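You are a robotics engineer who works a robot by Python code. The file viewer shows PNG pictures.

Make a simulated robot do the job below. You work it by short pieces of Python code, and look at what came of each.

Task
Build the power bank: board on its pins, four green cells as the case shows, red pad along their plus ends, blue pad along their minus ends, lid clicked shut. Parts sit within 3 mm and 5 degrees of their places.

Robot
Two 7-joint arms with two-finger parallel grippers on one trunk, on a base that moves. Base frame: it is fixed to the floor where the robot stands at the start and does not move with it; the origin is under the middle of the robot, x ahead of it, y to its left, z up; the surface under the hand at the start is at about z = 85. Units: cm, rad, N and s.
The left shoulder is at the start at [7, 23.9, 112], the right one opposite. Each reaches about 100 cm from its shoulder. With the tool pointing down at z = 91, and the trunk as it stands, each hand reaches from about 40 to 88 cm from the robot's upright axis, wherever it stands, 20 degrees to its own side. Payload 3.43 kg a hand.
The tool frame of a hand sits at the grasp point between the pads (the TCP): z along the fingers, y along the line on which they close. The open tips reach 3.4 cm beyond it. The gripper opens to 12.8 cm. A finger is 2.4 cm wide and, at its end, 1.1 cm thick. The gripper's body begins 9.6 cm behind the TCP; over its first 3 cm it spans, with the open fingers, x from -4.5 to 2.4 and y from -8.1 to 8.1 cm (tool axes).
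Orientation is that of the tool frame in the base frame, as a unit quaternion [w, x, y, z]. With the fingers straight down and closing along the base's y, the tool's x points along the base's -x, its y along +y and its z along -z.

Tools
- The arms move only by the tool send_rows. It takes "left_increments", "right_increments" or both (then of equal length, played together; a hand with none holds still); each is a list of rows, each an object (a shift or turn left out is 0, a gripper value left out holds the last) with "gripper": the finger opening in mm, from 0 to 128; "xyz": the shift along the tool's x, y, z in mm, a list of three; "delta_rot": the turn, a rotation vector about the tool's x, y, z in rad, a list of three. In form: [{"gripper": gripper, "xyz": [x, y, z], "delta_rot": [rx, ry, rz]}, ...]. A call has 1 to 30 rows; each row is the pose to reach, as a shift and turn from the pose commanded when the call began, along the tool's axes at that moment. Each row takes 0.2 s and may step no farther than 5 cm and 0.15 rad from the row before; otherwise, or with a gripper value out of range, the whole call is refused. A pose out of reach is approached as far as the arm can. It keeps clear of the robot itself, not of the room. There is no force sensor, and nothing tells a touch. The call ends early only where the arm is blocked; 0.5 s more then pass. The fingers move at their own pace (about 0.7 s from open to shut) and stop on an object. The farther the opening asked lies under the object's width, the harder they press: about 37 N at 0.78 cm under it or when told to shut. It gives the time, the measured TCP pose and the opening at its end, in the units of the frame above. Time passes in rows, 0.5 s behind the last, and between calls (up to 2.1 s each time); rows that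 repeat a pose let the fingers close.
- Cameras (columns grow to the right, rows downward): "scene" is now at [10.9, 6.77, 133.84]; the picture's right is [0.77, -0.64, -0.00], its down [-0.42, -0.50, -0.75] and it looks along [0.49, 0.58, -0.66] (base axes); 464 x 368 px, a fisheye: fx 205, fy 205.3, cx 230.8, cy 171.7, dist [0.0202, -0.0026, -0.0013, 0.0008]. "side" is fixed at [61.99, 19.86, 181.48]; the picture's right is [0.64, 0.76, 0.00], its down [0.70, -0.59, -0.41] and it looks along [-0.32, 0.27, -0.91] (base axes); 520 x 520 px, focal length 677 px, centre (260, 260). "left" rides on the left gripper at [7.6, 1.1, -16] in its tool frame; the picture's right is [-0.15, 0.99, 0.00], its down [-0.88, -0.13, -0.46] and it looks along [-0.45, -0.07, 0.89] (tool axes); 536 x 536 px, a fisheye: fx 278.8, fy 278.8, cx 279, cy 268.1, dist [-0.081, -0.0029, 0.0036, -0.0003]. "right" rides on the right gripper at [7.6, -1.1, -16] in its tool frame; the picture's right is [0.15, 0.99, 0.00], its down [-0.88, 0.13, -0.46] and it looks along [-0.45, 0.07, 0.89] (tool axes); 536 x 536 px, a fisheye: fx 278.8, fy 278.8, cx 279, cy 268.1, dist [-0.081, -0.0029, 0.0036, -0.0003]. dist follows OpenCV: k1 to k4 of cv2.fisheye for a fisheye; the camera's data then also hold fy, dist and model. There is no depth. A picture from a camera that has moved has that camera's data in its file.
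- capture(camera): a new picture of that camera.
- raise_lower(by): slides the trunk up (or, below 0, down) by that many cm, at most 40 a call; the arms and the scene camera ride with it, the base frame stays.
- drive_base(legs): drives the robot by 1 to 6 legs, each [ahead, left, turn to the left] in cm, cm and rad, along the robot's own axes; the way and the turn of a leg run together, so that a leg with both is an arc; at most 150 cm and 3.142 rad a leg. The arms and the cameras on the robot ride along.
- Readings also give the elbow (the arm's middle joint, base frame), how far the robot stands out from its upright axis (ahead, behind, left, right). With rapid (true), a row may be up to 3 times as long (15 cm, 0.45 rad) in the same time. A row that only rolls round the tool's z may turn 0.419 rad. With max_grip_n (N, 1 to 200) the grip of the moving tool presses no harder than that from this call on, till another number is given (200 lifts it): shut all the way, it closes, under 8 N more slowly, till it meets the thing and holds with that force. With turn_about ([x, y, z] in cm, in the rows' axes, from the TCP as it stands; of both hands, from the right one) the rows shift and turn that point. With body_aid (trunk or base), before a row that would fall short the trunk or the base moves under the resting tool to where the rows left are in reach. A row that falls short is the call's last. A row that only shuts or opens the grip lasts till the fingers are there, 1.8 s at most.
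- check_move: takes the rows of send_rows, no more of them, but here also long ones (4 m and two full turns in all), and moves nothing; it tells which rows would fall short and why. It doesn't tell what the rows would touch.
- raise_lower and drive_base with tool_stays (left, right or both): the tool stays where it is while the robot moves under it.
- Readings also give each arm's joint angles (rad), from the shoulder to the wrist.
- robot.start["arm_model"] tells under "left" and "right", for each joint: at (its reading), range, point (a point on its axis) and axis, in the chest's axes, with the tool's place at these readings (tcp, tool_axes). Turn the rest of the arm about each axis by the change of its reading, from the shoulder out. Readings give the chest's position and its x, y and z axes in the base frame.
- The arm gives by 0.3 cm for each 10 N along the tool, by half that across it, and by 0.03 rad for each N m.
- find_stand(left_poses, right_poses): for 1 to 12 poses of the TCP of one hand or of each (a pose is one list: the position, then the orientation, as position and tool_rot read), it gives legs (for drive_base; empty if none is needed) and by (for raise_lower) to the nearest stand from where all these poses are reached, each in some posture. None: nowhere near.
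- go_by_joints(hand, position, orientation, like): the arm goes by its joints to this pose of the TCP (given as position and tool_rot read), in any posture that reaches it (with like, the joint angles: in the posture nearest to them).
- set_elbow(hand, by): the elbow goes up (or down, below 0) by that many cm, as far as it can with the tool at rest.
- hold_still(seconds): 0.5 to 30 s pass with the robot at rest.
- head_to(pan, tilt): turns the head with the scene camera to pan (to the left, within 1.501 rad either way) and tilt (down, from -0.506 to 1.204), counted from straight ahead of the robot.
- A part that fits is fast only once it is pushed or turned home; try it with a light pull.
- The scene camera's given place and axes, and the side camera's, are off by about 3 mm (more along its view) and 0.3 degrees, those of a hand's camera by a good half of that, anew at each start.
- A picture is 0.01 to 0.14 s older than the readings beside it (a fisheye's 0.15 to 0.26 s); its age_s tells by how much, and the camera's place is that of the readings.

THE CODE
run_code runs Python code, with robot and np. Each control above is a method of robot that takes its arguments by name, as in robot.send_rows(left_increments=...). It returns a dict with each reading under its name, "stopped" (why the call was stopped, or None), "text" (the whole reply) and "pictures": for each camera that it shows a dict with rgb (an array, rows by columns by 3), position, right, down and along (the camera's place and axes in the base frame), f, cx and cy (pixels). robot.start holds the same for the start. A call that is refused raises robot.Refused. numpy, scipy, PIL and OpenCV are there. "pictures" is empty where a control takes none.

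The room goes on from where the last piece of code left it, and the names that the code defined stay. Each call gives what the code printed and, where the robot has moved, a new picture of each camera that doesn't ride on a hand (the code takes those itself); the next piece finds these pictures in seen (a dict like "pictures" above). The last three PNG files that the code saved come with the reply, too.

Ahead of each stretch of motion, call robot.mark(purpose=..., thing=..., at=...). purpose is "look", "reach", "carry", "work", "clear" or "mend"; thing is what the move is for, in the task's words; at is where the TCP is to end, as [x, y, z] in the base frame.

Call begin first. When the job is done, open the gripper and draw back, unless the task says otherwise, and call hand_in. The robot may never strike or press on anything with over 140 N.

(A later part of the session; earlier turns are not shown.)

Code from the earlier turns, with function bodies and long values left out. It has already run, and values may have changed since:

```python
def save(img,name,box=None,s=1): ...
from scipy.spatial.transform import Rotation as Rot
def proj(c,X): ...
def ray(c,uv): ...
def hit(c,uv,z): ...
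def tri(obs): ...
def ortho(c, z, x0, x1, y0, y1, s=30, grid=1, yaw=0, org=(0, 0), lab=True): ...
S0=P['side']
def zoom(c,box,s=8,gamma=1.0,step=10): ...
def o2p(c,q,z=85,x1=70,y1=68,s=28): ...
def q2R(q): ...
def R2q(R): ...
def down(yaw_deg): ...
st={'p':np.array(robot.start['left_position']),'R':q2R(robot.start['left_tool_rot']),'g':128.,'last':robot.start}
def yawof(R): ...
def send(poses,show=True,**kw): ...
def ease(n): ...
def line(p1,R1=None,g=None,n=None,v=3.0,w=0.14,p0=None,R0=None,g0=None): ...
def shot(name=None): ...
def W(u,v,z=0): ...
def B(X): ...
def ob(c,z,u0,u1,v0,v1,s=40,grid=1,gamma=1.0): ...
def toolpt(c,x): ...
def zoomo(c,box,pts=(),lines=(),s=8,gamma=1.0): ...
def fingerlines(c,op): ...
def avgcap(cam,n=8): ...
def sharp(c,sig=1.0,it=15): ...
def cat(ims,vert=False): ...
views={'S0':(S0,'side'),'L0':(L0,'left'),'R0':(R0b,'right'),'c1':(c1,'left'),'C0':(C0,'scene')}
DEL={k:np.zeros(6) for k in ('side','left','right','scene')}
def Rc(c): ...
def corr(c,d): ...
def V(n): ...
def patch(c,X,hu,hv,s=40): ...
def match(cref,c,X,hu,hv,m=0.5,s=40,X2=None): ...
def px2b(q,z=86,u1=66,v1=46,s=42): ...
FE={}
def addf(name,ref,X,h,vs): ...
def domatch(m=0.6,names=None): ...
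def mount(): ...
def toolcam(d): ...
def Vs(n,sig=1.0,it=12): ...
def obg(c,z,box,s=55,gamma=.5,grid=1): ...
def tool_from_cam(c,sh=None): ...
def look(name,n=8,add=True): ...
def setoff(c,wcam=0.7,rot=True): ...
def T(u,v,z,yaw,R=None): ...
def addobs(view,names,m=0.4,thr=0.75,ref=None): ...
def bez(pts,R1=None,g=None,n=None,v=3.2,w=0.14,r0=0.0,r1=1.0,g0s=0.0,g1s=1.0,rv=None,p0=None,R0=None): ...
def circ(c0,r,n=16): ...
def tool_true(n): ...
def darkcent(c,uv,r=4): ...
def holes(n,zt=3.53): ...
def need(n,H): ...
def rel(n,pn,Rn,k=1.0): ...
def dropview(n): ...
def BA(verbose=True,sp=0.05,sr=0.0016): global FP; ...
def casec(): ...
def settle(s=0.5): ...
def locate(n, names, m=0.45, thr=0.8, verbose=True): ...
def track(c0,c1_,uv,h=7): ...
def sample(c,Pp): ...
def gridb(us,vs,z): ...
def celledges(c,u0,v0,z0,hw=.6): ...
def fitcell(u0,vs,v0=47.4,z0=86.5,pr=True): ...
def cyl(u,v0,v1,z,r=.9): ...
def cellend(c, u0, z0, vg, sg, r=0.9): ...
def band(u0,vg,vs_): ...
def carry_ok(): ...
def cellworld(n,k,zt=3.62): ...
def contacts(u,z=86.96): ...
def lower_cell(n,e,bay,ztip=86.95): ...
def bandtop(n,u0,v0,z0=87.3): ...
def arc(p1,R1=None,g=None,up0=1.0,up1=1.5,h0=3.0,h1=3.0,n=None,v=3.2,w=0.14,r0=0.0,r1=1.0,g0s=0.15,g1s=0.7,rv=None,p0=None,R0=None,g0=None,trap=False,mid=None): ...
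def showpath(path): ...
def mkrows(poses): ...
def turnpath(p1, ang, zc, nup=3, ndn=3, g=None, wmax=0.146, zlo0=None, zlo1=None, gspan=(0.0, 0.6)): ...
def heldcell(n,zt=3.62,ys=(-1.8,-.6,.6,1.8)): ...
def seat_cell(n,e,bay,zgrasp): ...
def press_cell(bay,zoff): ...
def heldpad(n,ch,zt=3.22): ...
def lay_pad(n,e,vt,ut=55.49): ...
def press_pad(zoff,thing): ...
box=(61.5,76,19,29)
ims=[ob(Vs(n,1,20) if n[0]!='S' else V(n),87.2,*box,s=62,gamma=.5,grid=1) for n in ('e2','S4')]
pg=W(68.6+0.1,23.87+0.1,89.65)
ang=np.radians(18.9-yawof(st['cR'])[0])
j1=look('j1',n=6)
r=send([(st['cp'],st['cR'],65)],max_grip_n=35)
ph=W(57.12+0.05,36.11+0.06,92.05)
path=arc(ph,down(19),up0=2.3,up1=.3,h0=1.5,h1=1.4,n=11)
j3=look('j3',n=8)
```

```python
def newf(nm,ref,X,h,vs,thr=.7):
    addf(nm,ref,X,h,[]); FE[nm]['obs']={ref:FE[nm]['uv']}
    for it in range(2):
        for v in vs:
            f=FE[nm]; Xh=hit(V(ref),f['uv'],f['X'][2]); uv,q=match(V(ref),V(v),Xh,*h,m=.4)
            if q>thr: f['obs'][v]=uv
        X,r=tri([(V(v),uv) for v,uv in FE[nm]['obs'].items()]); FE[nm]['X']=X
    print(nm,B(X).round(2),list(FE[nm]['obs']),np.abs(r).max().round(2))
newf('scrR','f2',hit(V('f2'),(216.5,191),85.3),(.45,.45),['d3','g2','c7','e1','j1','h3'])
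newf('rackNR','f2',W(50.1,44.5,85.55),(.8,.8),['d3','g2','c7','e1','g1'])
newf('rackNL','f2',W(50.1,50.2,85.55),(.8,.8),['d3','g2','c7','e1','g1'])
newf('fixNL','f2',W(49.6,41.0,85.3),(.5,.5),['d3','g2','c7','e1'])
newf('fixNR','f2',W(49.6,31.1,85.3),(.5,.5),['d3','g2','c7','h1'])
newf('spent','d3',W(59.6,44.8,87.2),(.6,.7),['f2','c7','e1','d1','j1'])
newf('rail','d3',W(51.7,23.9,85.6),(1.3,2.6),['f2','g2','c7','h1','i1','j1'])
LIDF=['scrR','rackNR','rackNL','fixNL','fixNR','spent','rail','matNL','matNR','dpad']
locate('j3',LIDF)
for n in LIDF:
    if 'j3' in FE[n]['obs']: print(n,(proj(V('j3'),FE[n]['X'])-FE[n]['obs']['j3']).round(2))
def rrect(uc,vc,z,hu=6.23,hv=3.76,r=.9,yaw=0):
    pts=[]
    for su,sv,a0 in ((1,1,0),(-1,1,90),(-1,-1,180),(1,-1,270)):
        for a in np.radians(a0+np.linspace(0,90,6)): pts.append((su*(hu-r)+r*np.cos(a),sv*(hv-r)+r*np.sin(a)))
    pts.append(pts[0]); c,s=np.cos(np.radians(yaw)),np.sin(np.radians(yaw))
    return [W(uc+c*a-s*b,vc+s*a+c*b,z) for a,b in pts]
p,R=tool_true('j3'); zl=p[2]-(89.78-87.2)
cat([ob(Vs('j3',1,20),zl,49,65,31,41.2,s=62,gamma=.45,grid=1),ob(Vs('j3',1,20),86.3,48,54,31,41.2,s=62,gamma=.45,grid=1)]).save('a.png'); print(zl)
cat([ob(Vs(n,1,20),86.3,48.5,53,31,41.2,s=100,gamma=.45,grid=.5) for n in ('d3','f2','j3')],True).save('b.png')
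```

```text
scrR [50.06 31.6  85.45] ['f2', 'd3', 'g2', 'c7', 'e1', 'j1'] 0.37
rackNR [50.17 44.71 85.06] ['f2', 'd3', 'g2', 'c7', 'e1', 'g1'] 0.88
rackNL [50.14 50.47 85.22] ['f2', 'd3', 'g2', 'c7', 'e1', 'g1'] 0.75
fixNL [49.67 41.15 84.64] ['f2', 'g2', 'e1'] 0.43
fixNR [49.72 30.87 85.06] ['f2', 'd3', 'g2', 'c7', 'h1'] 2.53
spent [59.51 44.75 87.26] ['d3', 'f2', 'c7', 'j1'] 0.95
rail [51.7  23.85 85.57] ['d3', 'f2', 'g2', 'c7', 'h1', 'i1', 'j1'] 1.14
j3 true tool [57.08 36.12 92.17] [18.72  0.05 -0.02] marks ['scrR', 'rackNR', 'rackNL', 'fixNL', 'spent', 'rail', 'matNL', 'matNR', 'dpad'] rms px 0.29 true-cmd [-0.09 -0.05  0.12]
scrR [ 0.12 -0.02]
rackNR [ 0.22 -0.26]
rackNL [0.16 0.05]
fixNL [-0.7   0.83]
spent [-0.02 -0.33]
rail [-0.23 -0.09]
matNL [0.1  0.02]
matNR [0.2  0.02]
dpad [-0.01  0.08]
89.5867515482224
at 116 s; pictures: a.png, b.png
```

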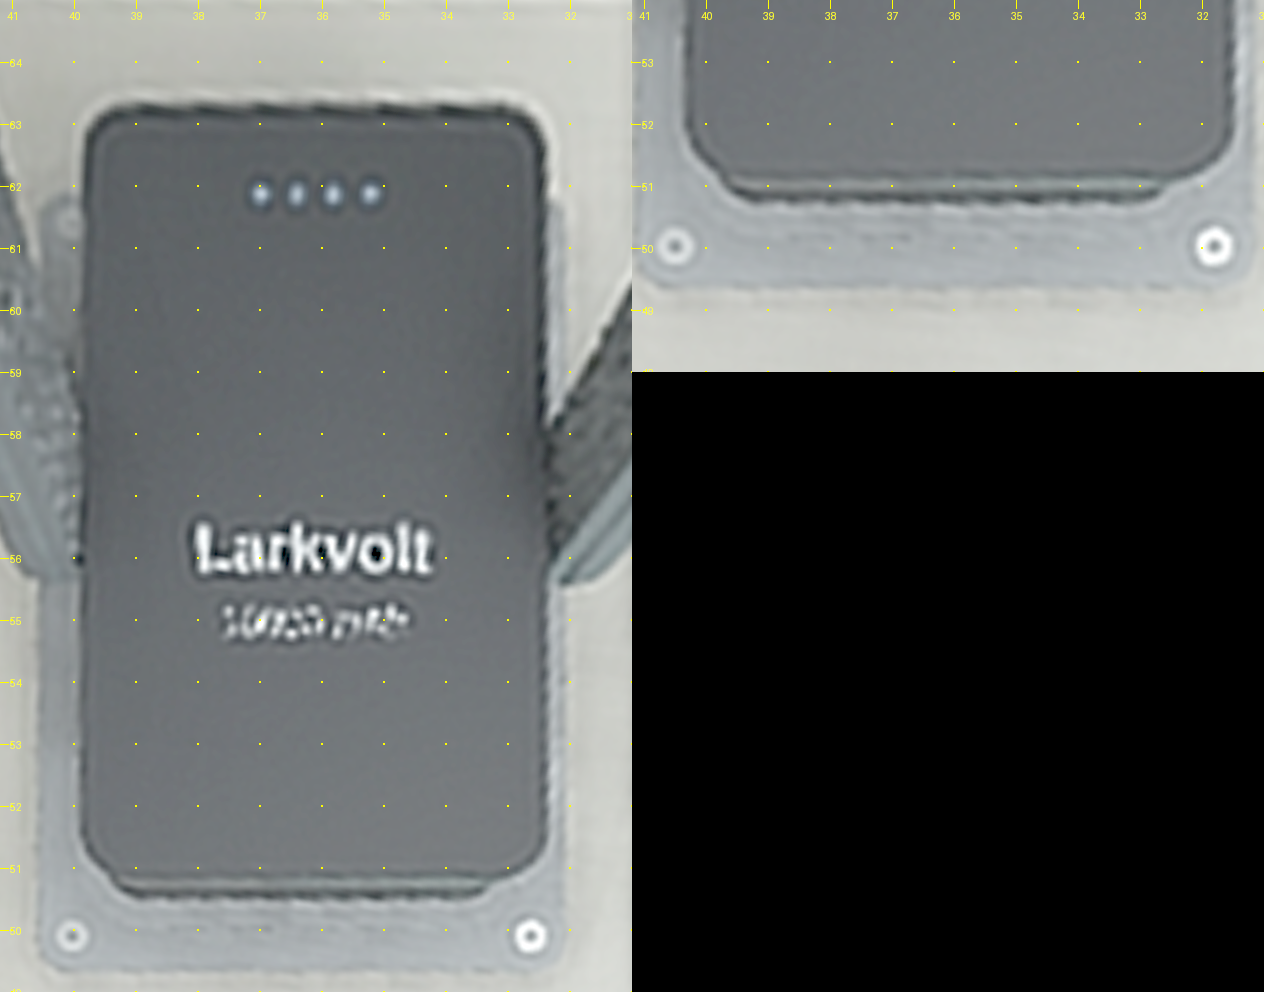

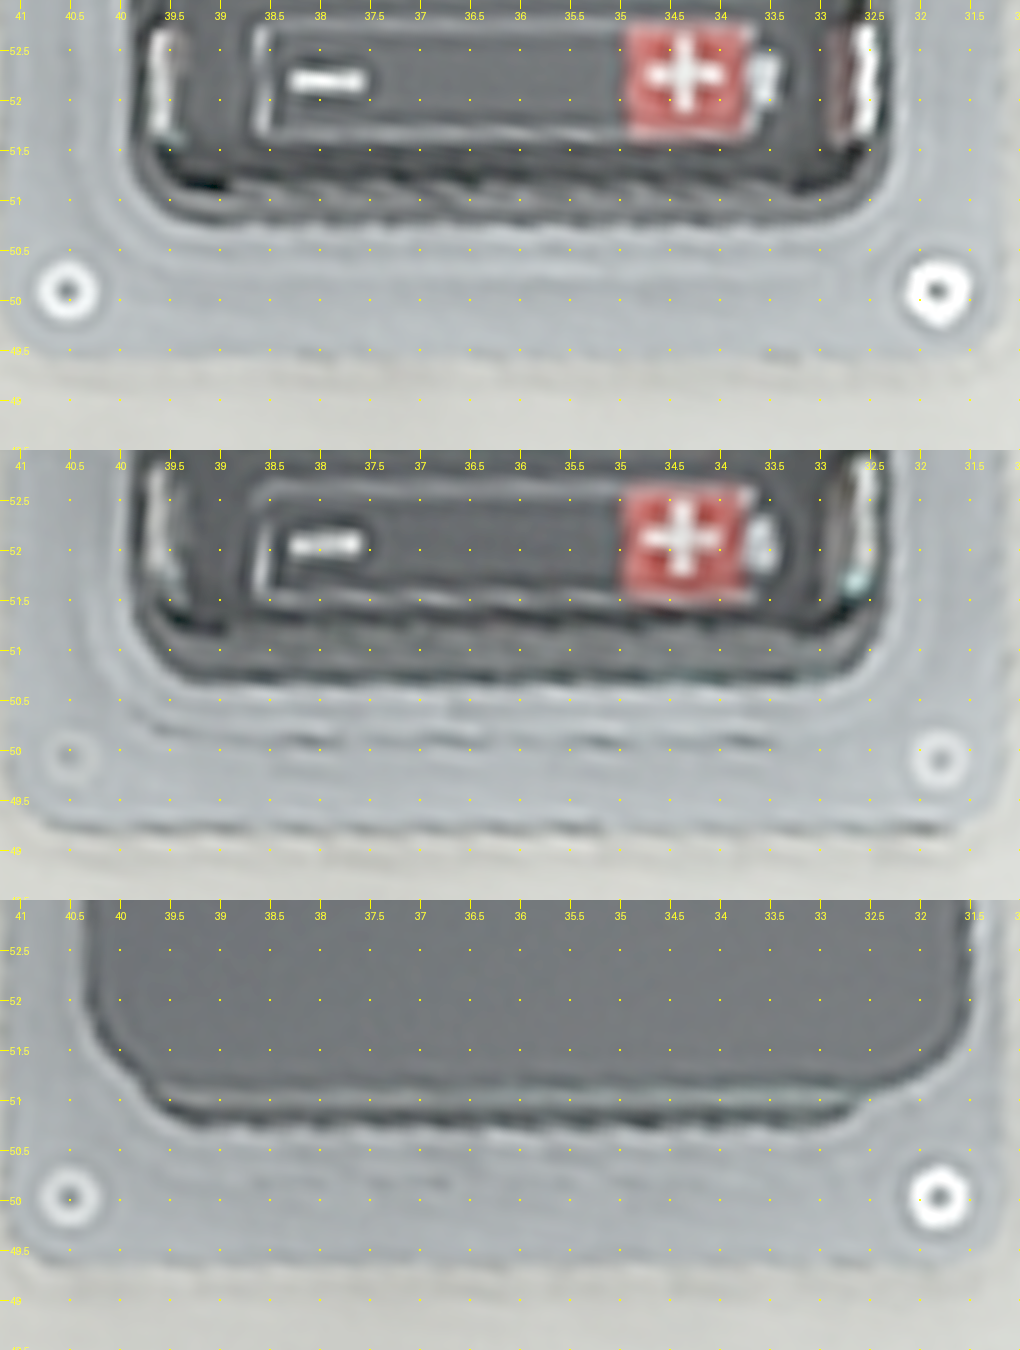

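```python
LIDF=['scrR','rackNR','rackNL','spent','rail','matNL','matNR','dpad']
c=views['j3'][0]
pc=c['cp']+W(-0.02,0.0,90.40-92.17); Rn=Rot.from_euler('z',0.15,degrees=True)*c['cR']
send(line(pc,Rn,n=6)); settle()
j4=look('j4',n=8); p,R=locate('j4',LIDF)
for uv in ((277,238),(287,303),(225,177),(312,162)): print(uv,track(j3,j4,uv,8))
zl=p[2]-(89.78-87.2); print('lid top',zl)
ob(Vs('j4',1,20),zl,49,65,31,41.2,s=62,gamma=.45,grid=1).save('a.png')
```

```text
t 118.0 stopped None p [42.15 52.81 90.65] err [-0.11  0.    0.37] ypr [19.23 -0.11 -0.02] open 7.54 j [1.147, 1.55, -1.1, 2.079, 1.583, -1.611, 0.862]
j4 cam-tool [57.16 36.19 90.67] [19.19 -0.09 -0.22] | read [57.05 36.21 90.65] [19.11 -0.07 -0.25] | cmd [57.15 36.17 90.28] [19.15  0.    0.  ]
j4 true tool [57.07 36.19 90.69] [19.21 -0.06 -0.28] marks ['scrR', 'rackNR', 'rackNL', 'spent', 'rail', 'matNL', 'matNR', 'dpad'] rms px 0.17 true-cmd [-0.08  0.02  0.41]
(277, 238) (array([0., 0.]), 1.0)
(287, 303) (array([0., 0.]), 1.0)
(225, 177) (array([-1.625,  0.25 ]), 0.95)
(312, 162) (array([1.   , 0.875]), 0.99)
lid top 88.1060937009323
at 118 s; pictures: scene, side, a.png
```

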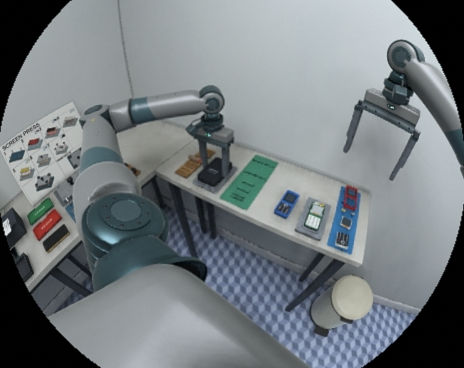

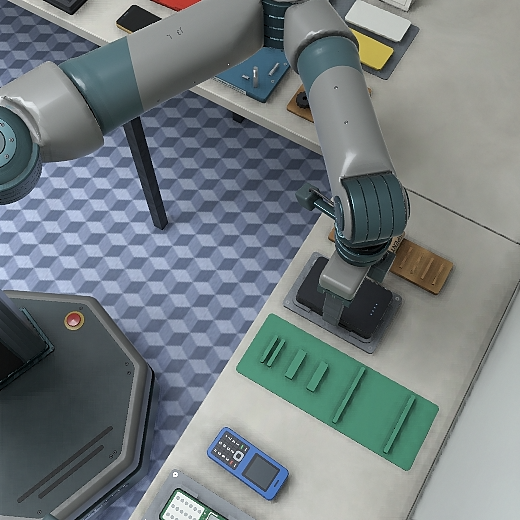

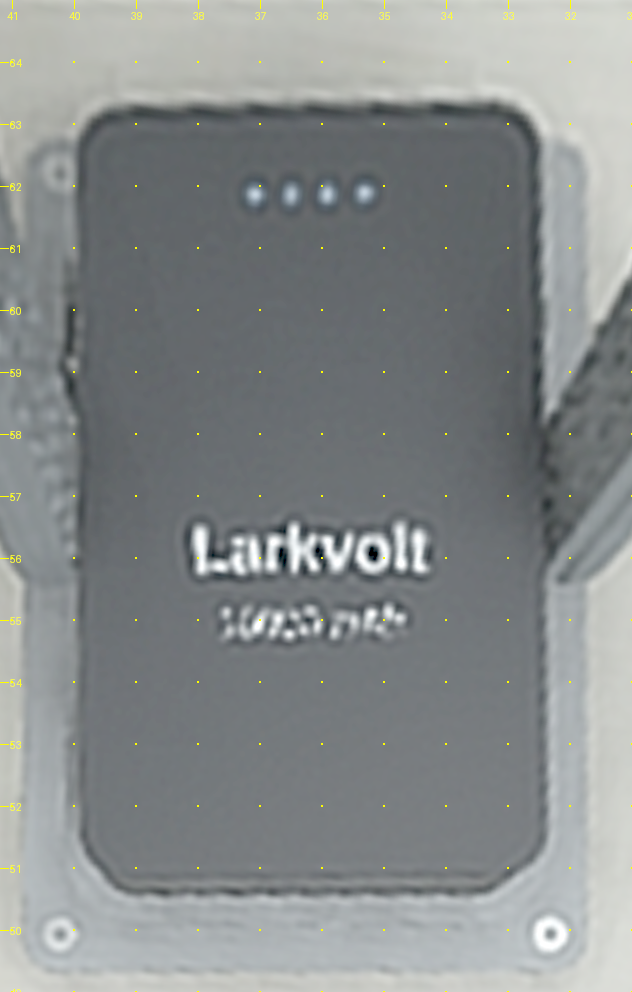

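```python
robot.mark(purpose='work',thing='lid',at=W(57.1,36.11,90.4).round(1).tolist())
pc=st['cp']+W(0,-0.04,-0.85); Rn=Rot.from_euler('z',-0.15,degrees=True)*st['cR']
send(line(pc,Rn,n=4)); settle()
j5=look('j5',n=8); p,R=locate('j5',LIDF)
for uv in ((277,238),(287,303)): print(uv,track(j3,j5,uv,8))
for uv in ((211,165),(322,148),(150,240),(385,250)): print(uv,track(j4,j5,uv,8))
zl=p[2]-(89.78-87.2); print('lid top',zl)
ob(Vs('j5',1,20),zl,49,65,31,41.2,s=62,gamma=.45,grid=1).save('a.png')
```

```text
t 119.6 stopped None p [42.11 52.81 90.57] err [-0.16  0.04  1.14] ypr [19.34 -0.23 -0.04] open 7.54 j [1.14, 1.546, -1.101, 2.077, 1.576, -1.606, 0.864]
j5 cam-tool [57.05 36.09 90.41] [19.2  -0.12  0.03] | read [57.02 36.22 90.57] [19.34 -0.23 -0.04] | cmd [57.15 36.13 89.43] [19.  0.  0.]
j5 true tool [57.01 36.1  90.5 ] [ 1.928e+01 -1.400e-01 -1.000e-02] marks ['scrR', 'rackNR', 'rackNL', 'spent', 'rail', 'matNL', 'matNR', 'dpad'] rms px 0.14 true-cmd [-0.14 -0.03  1.07]
(277, 238) (array([0., 0.]), 1.0)
(287, 303) (array([0., 0.]), 1.0)
(211, 165) (array([0.125, 0.75 ]), 0.99)
(322, 148) (array([1.25, 0.75]), 0.98)
(150, 240) (array([1., 1.]), 0.98)
(385, 250) (array([1.375, 1.5  ]), 0.98)
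lid top 87.91729882081276
at 120 s; pictures: scene, side, a.png
```

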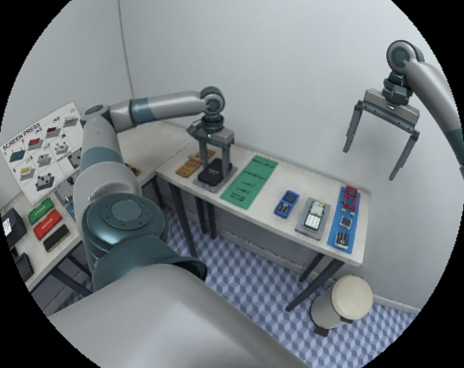

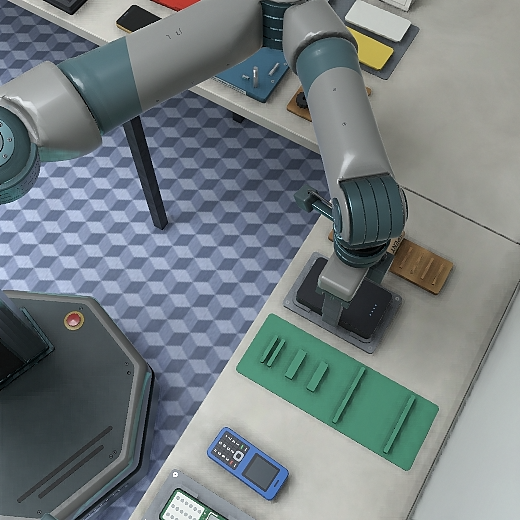

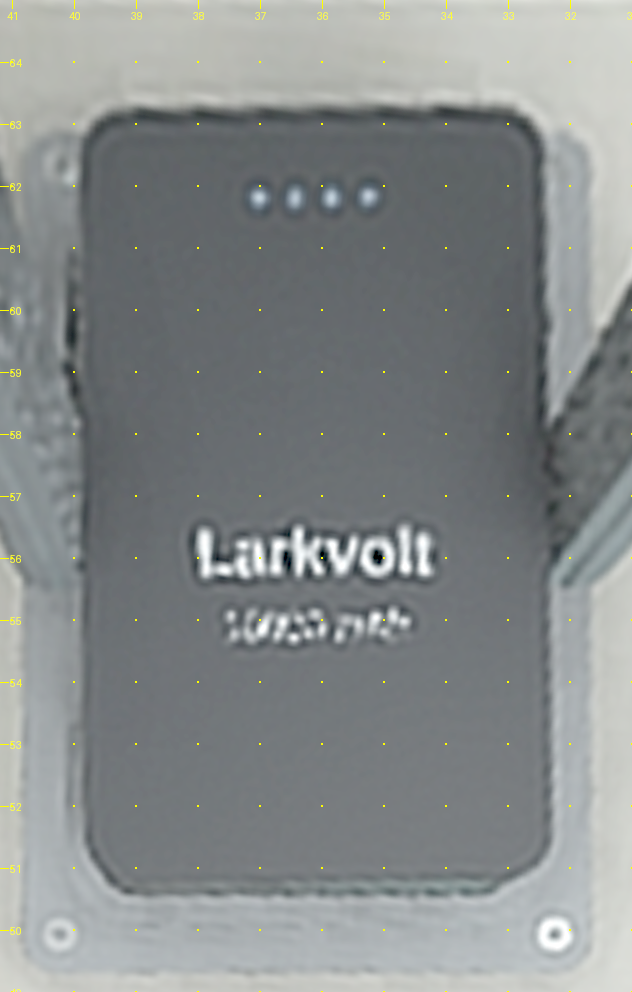

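```python
send(line(st['cp']-[0,0,.65],n=3)); settle()
j6=look('j6',n=8); p,R=locate('j6',LIDF)
for uv in ((277,238),(287,303)): print(uv,track(j3,j6,uv,8))
for uv in ((211,165),(322,148),(150,240),(385,250)): print(uv,track(j5,j6,uv,8))
S6=avgcap('side',6); R6=avgcap('right',10)
```

```text
t 121.0 stopped None p [42.12 52.81 90.55] err [-0.15  0.04  1.77] ypr [19.34 -0.34 -0.06] open 7.54 j [1.134, 1.548, -1.101, 2.073, 1.574, -1.6, 0.859]
j6 cam-tool [56.98 36.14 90.63] [19.13 -0.41 -0.07] | read [57.01 36.22 90.55] [19.23 -0.47  0.04] | cmd [57.15 36.13 88.78] [19.  0.  0.]
j6 true tool [57.   36.1  90.51] [19.22 -0.43 -0.06] marks ['scrR', 'rackNR', 'rackNL', 'spent', 'rail', 'matNL', 'matNR', 'dpad'] rms px 0.17 true-cmd [-0.15 -0.03  1.73]
(277, 238) (array([0.   , 0.125]), 1.0)
(287, 303) (array([ 0.   , -0.125]), 1.0)
(211, 165) (array([-0.125,  0.   ]), 1.0)
(322, 148) (array([ 0.   , -0.125]), 0.99)
(150, 240) (array([0., 0.]), 1.0)
(385, 250) (array([ 0.125, -0.125]), 0.99)
at 121 s; pictures: scene, side
```

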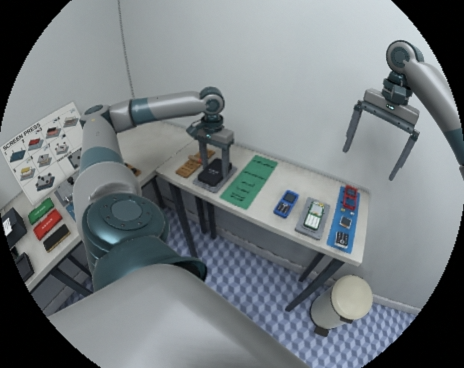

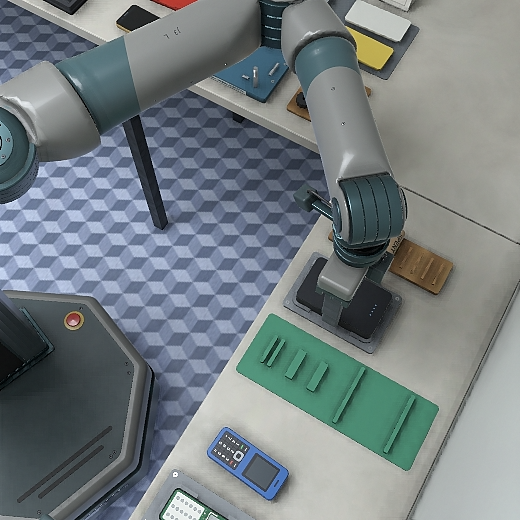

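```python
pc=st['cp'].copy(); pc[2]=90.62
send(line(pc,n=4)); settle()
j7=look('j7',n=8); p,R=locate('j7',LIDF)
for uv in ((277,238),(287,303)): print(uv,track(j3,j7,uv,8))
for uv in ((211,165),(322,148),(150,240),(385,250),(60,265)): print(uv,track(j6,j7,uv,8))
S7=avgcap('side',6); R7=avgcap('right',10)
cat([zoom(S6,(285,275,395,355),9,.5),zoom(S7,(285,275,395,355),9,.5)],True).save('a.png')
cat([zoom(sharp(R6,.8,10),(470,110,520,210),11,.5),zoom(sharp(R7,.8,10),(470,110,520,210),11,.5)]).save('b.png')
for uv in ((374,308),(299,298),(366,335)): print('side',uv,track(S6,S7,uv,5))
```

```text
t 122.8 stopped None p [42.01 52.73 90.56] err [-0.26 -0.04 -0.06] ypr [19.   -0.28  0.3 ] open 7.54 j [1.14, 1.548, -1.091, 2.091, 1.574, -1.616, 0.873]
j7 cam-tool [57.15 36.09 90.6 ] [18.98 -0.2   0.23] | read [56.91 36.17 90.58] [19.   -0.28  0.3 ] | cmd [57.15 36.13 90.62] [19.  0.  0.]
j7 true tool [56.98 36.06 90.63] [19.03 -0.19  0.22] marks ['scrR', 'rackNR', 'rackNL', 'spent', 'rail', 'matNL', 'matNR', 'dpad'] rms px 0.19 true-cmd [-0.17 -0.07  0.01]
(277, 238) (array([0.   , 0.125]), 1.0)
(287, 303) (array([ 0.   , -0.125]), 1.0)
(211, 165) (array([0.625, 0.5  ]), 0.99)
(322, 148) (array([-0.375,  0.125]), 0.99)
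(150, 240) (array([2.625, 0.   ]), 1.0)
(385, 250) (array([-0.375, -1.   ]), 0.98)
(60, 265) (array([0.625, 1.   ]), 0.99)
side (374, 308) (array([-2.   ,  3.125]), 0.97)
side (299, 298) (array([-0.125, -0.125]), 0.98)
side (366, 335) (array([-0.125,  0.   ]), 0.98)
at 123 s; pictures: scene, side, a.png, b.png
```

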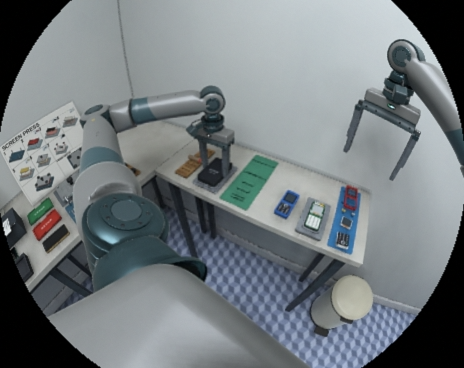

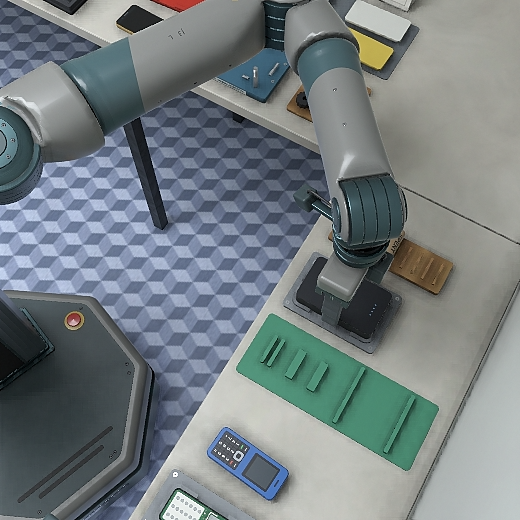

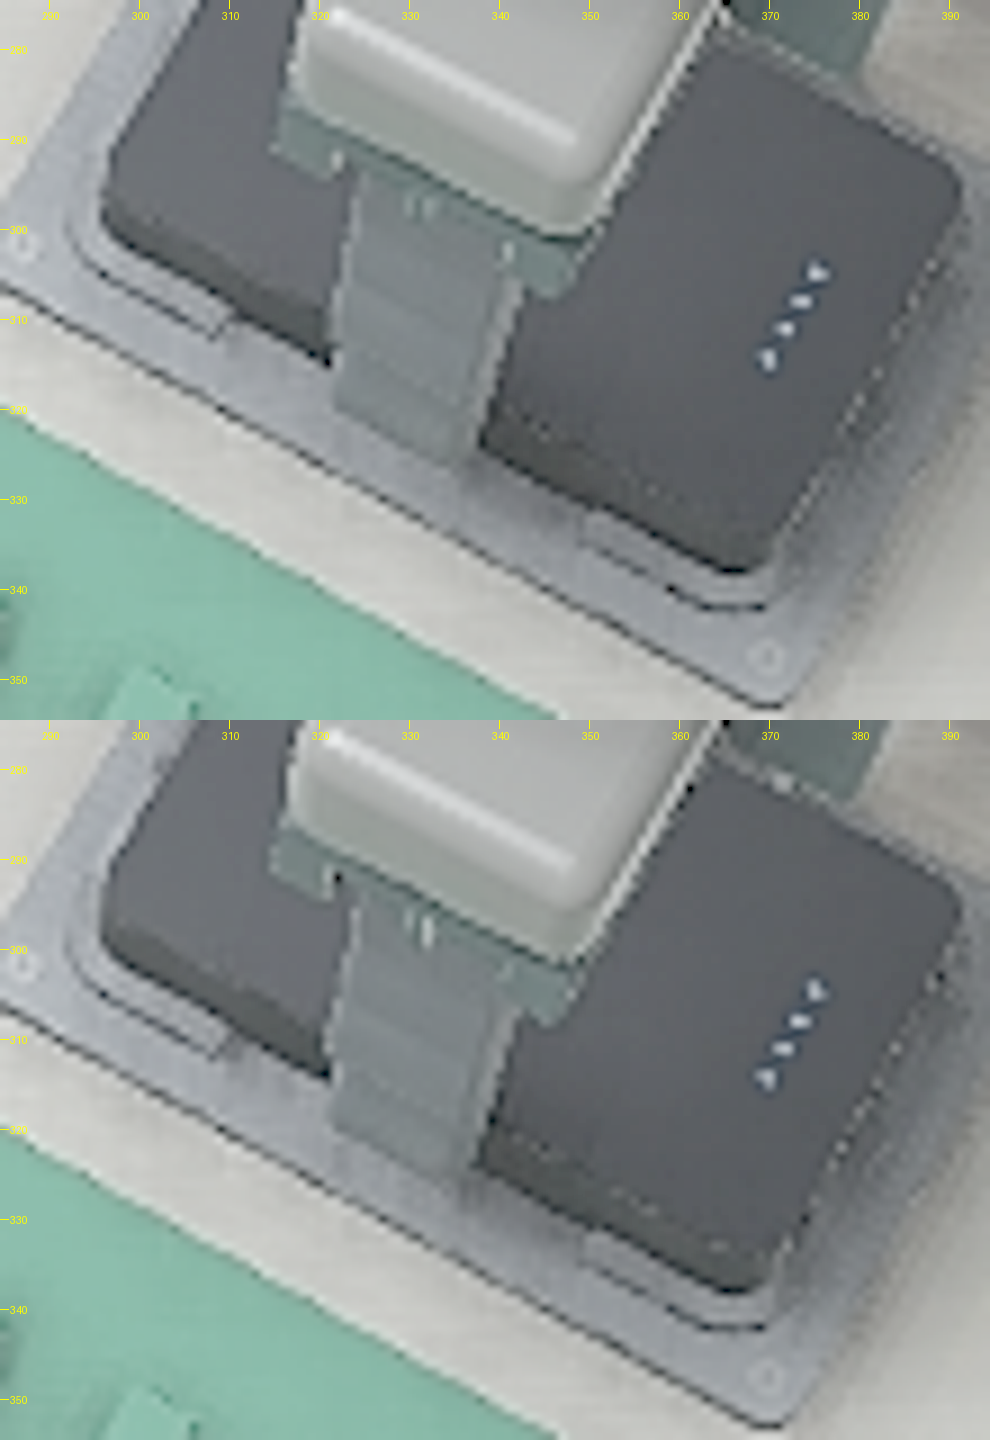

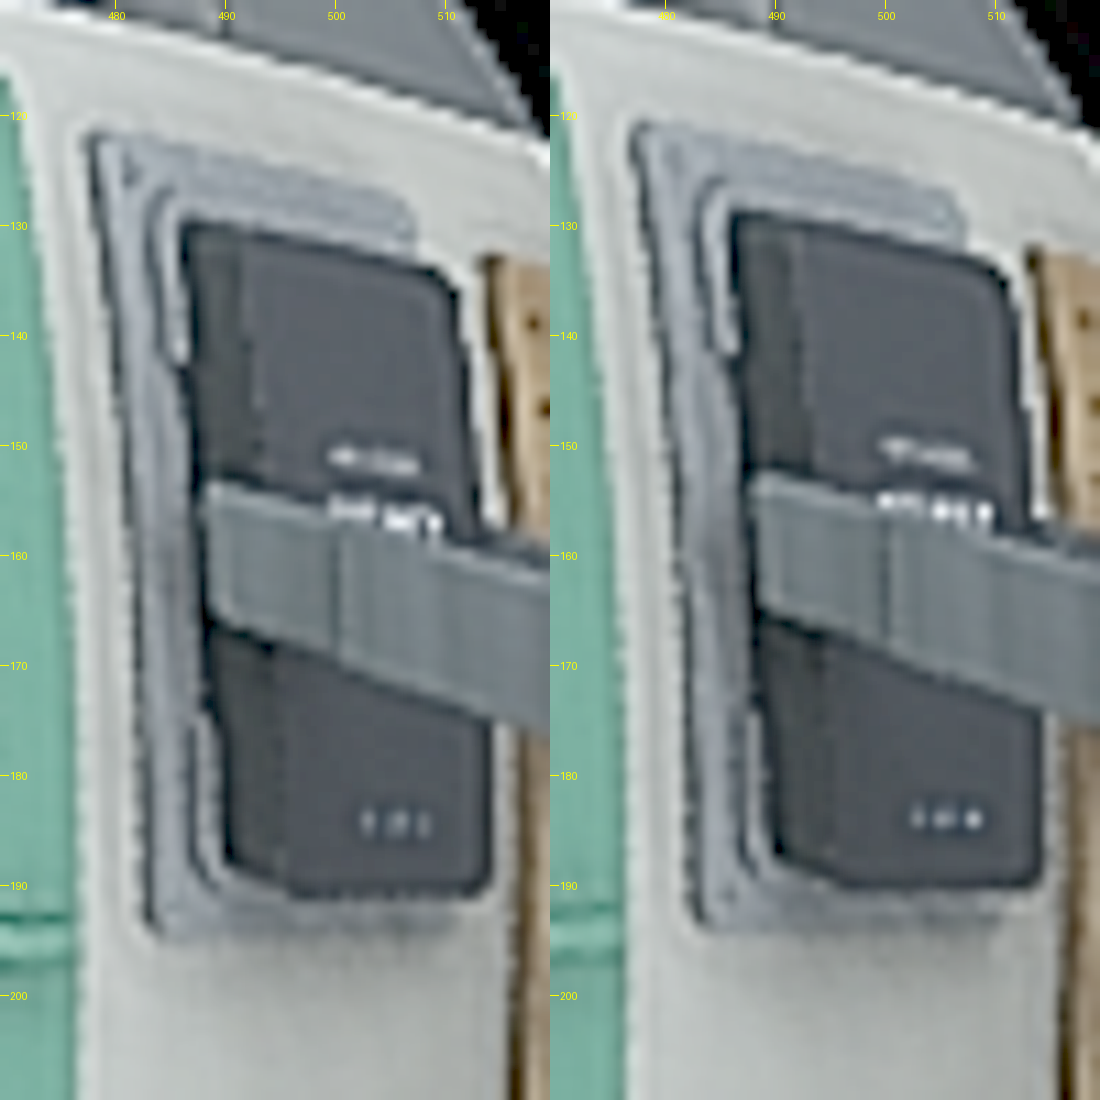

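```python
send(line(st['cp']+[0,0,.3],n=2)); settle()
j8=look('j8',n=8); p,R=locate('j8',LIDF)
for uv in ((277,238),(287,303)): print(uv,track(j3,j8,uv,8))
S8=avgcap('side',6); R8=avgcap('right',10)
cat([zoom(S6,(285,275,395,355),9,.5),zoom(S8,(285,275,395,355),9,.5)],True).save('a.png')
cat([zoom(sharp(R6,.8,10),(470,110,520,210),11,.5),zoom(sharp(R8,.8,10),(470,110,520,210),11,.5)]).save('b.png')
cat([zoom(Vs('j6',1,20),(205,140,330,190),9,.45),zoom(Vs('j8',1,20),(205,140,330,190),9,.45)],True).save('c.png')
```

```text
t 124.1 stopped None p [42.15 52.64 90.97] err [-0.12 -0.13  0.05] ypr [19.23 -0.11 -0.02] open 7.54 j [1.143, 1.548, -1.087, 2.086, 1.585, -1.621, 0.871]
j8 cam-tool [57.08 36.04 90.92] [ 1.918e+01 -1.000e-02 -1.000e-01] | read [57.04 36.06 90.97] [19.23 -0.11 -0.02] | cmd [57.15 36.13 90.92] [19.  0.  0.]
j8 true tool [57.06 36.06 90.91] [19.21 -0.04 -0.07] marks ['scrR', 'rackNR', 'rackNL', 'spent', 'rail', 'matNL', 'matNR', 'dpad'] rms px 0.15 true-cmd [-0.09 -0.07 -0.01]
(277, 238) (array([0.   , 0.125]), 1.0)
(287, 303) (array([ 0.   , -0.125]), 1.0)
at 125 s; pictures: scene, side, a.png, b.png, c.png
```

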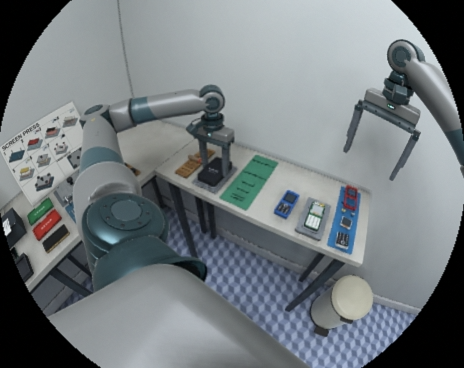

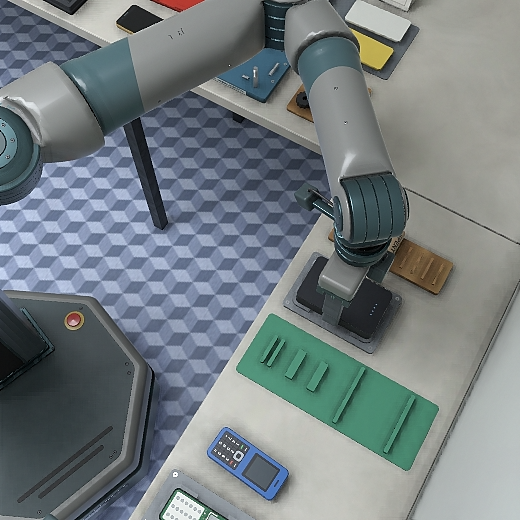

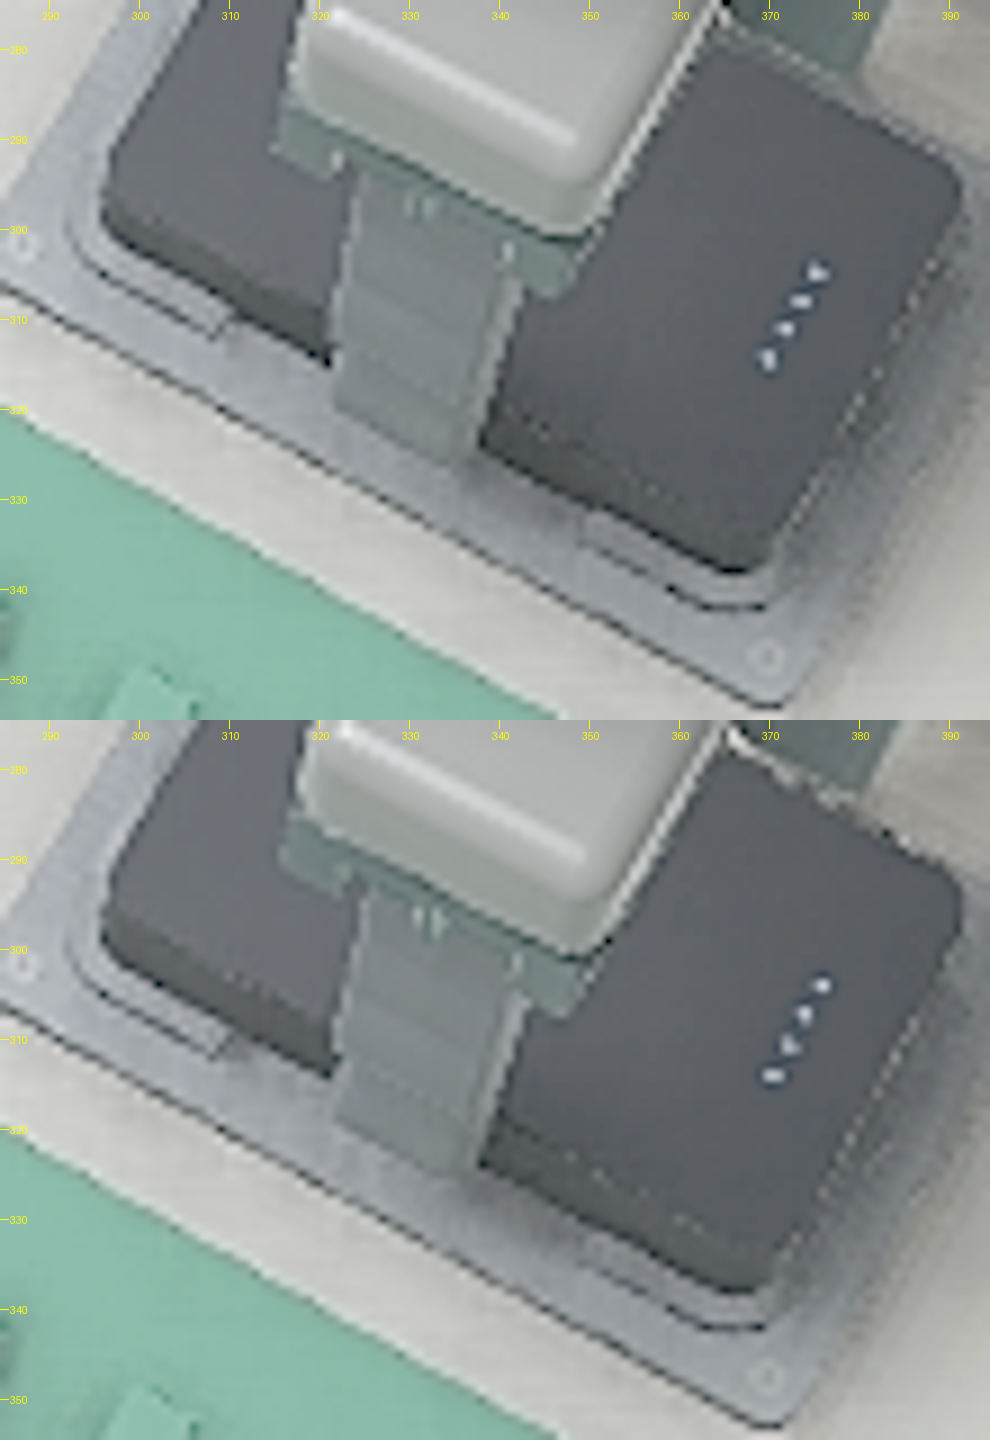

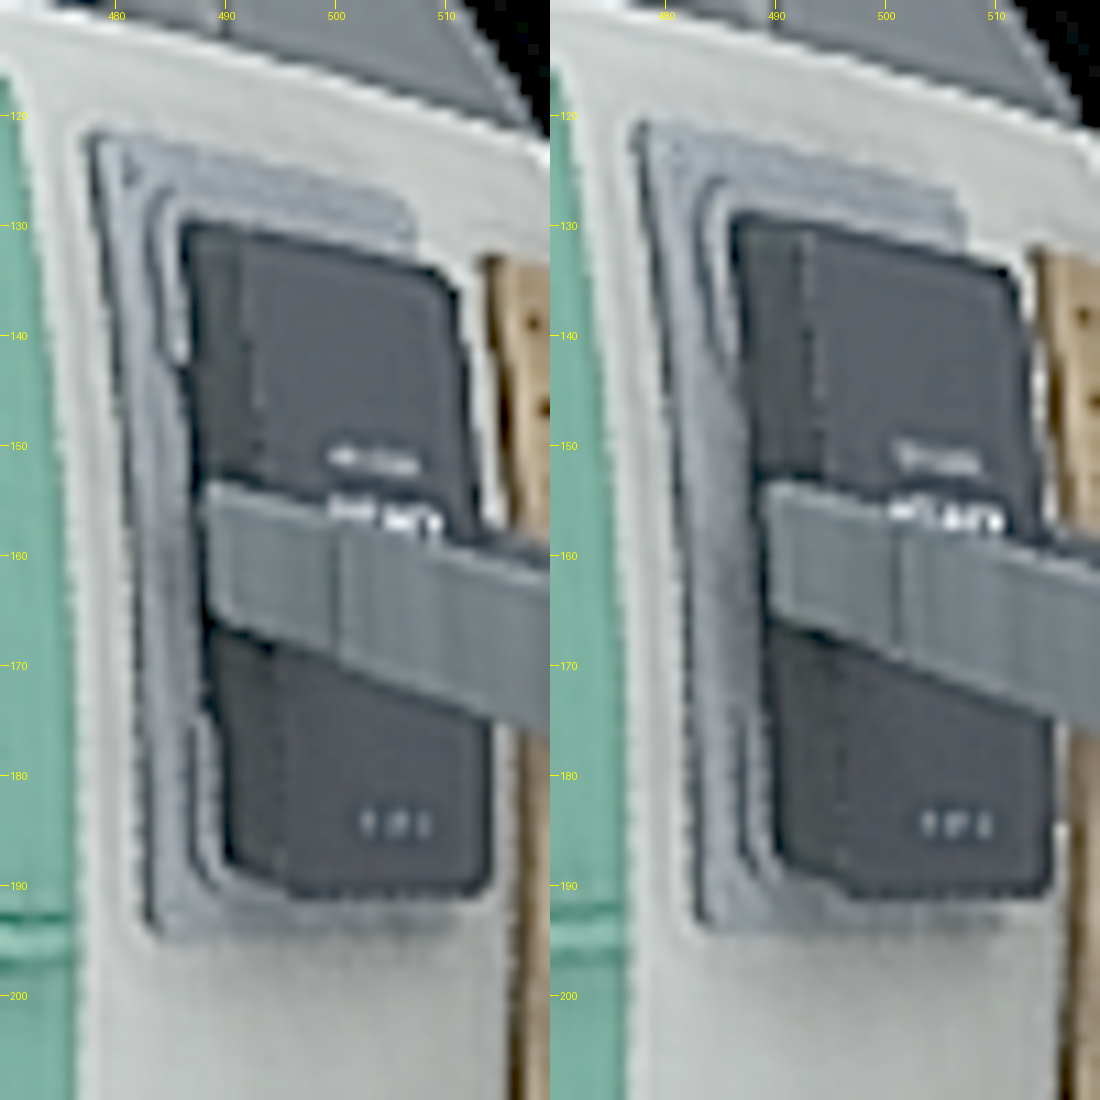

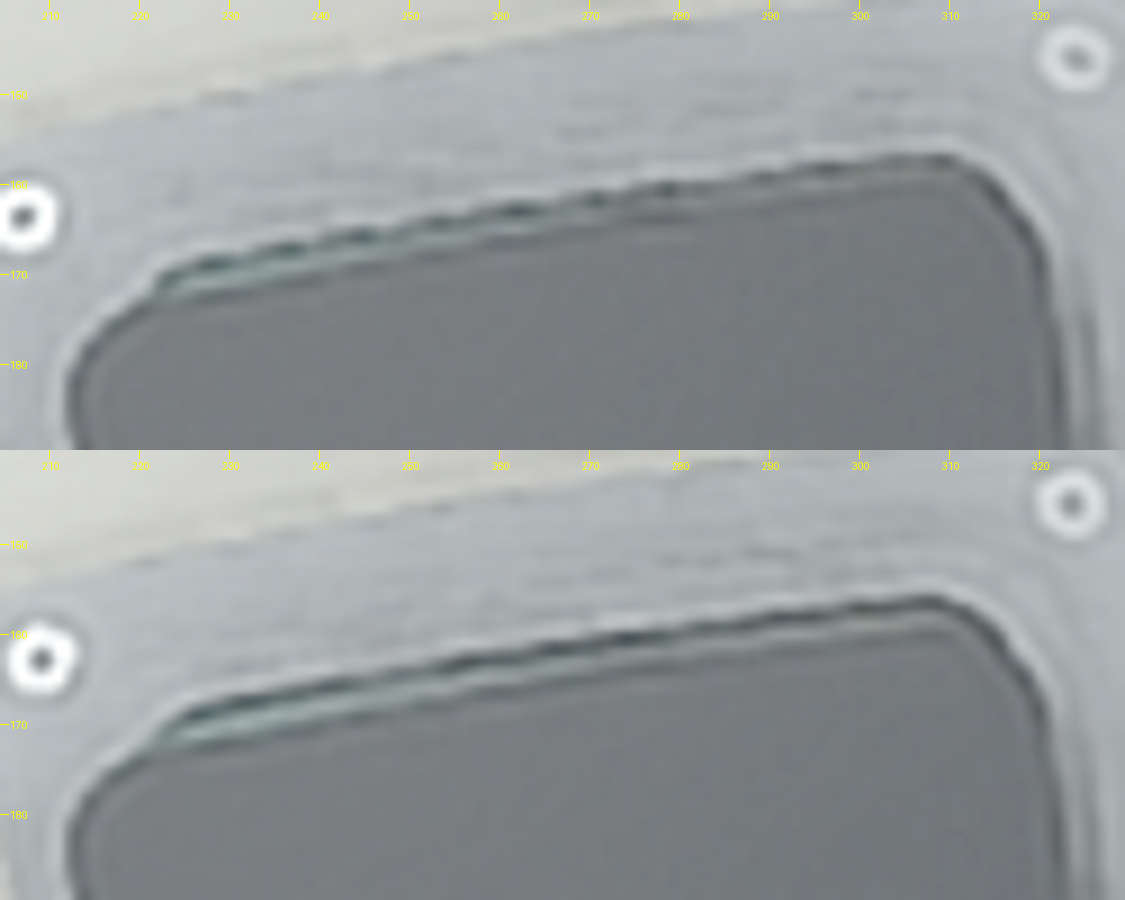

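```python
def lowedge(S,u0,u1):
    c=corr(S,DEL['side']); vs=np.arange(31.2,33.6,.02); I=sample(c,gridb(np.linspace(u0,u1,15),vs,85.45)).mean(0).mean(1)
    hi=I[(vs>31.4)&(vs<31.9)].mean(); lo=I[vs>33.0].mean(); i=np.argmax((I<(hi+lo)/2)&(vs>31.7)); return round(vs[i],2)
for S in (S0,views['S4'][0],S6,S7,S8): print([lowedge(S,54.2,55.2),lowedge(S,59.2,60.1)])
def led(S):
    c=corr(S,DEL['side']); us=np.arange(61,63,.03); vs=np.arange(34.5,38,.03); I=sample(c,gridb(us,vs,87.92))[...,2]; w=np.clip(I-np.median(I)-15,0,None); return round((w.sum(1)*us).sum()/w.sum(),2),round((w.sum(0)*vs).sum()/w.sum(),2)
print([led(S) for S in (S6,S7,S8)])
```

```text
[np.float64(32.24), np.float64(32.28)]
[np.float64(32.24), np.float64(32.26)]
[np.float64(32.24), np.float64(32.22)]
[np.float64(32.26), np.float64(32.22)]
[np.float64(32.32), np.float64(32.3)]
[(np.float64(61.86), np.float64(36.08)), (np.float64(61.83), np.float64(36.1)), (np.float64(61.88), np.float64(36.18))]
at 125 s; pictures: none, as the robot has not moved
```

```python
robot.mark(purpose='carry',thing='power bank',at=W(57.05,36.1,90.5).round(1).tolist())
pc=st['cp'].copy(); pc[2]=90.1; R=st['cR']
send(line(pc,n=3)+[(pc,R,None)])
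print(B(st['p']).round(2))
assert st['p'][2]<90.68
robot.mark(purpose='clear',thing='power bank',at=W(51,37,102).round(1).tolist())
p0=pc+[0,0,.28]
rows=[(p0,R,None),(p0,R,100)]+bez([p0+[0,0,7],W(51,37,102)],R,p0=p0,n=8)
send(rows); settle()
k1=look('k1',n=8); locate('k1',LIDF)
S9=avgcap('side',6); R9=avgcap('right',10); views['S9']=(S9,'side')
cat([ob(Vs('k1',1,20),87.92,48,66,30,42,s=50,gamma=.5),ob(V('S9'),87.92,48,66,30,42,s=50,gamma=.5)]).save('a.png')
save(k1['rgb'],'b.png',s=2)
zoom(sharp(R9,.8,10),(440,105,536,215),10,.6).save('c.png')
```

```text
t 125.4 stopped None p [42.07 52.68 90.47] err [-0.2  -0.09  0.37] ypr [19.11 -0.25  0.07] open 7.54 j [1.133, 1.548, -1.091, 2.084, 1.576, -1.609, 0.867]
[56.93 36.11 90.47]
t 128.0 stopped None p [ 36.18  51.38 102.08] err [ 0.   -0.21  0.08] ypr [19.11 -0.25  0.07] open 10.06 j [1.285, 1.623, -0.892, 2.196, 1.813, -1.874, 0.948]
k1 cam-tool [ 50.92  36.74 102.15] [19.16 -0.14 -0.12] | read [ 50.92  36.82 102.08] [19.11 -0.25  0.07] | cmd [ 51.  37. 102.] [19.  0.  0.]
k1 true tool [ 50.91  36.8  102.19] [19.12 -0.17 -0.02] marks ['scrR', 'rackNR', 'rackNL', 'rail', 'matNL', 'matNR', 'dpad'] rms px 0.21 true-cmd [-0.09 -0.2   0.19]
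at 129 s; pictures: scene, side, a.png, b.png, c.png
```

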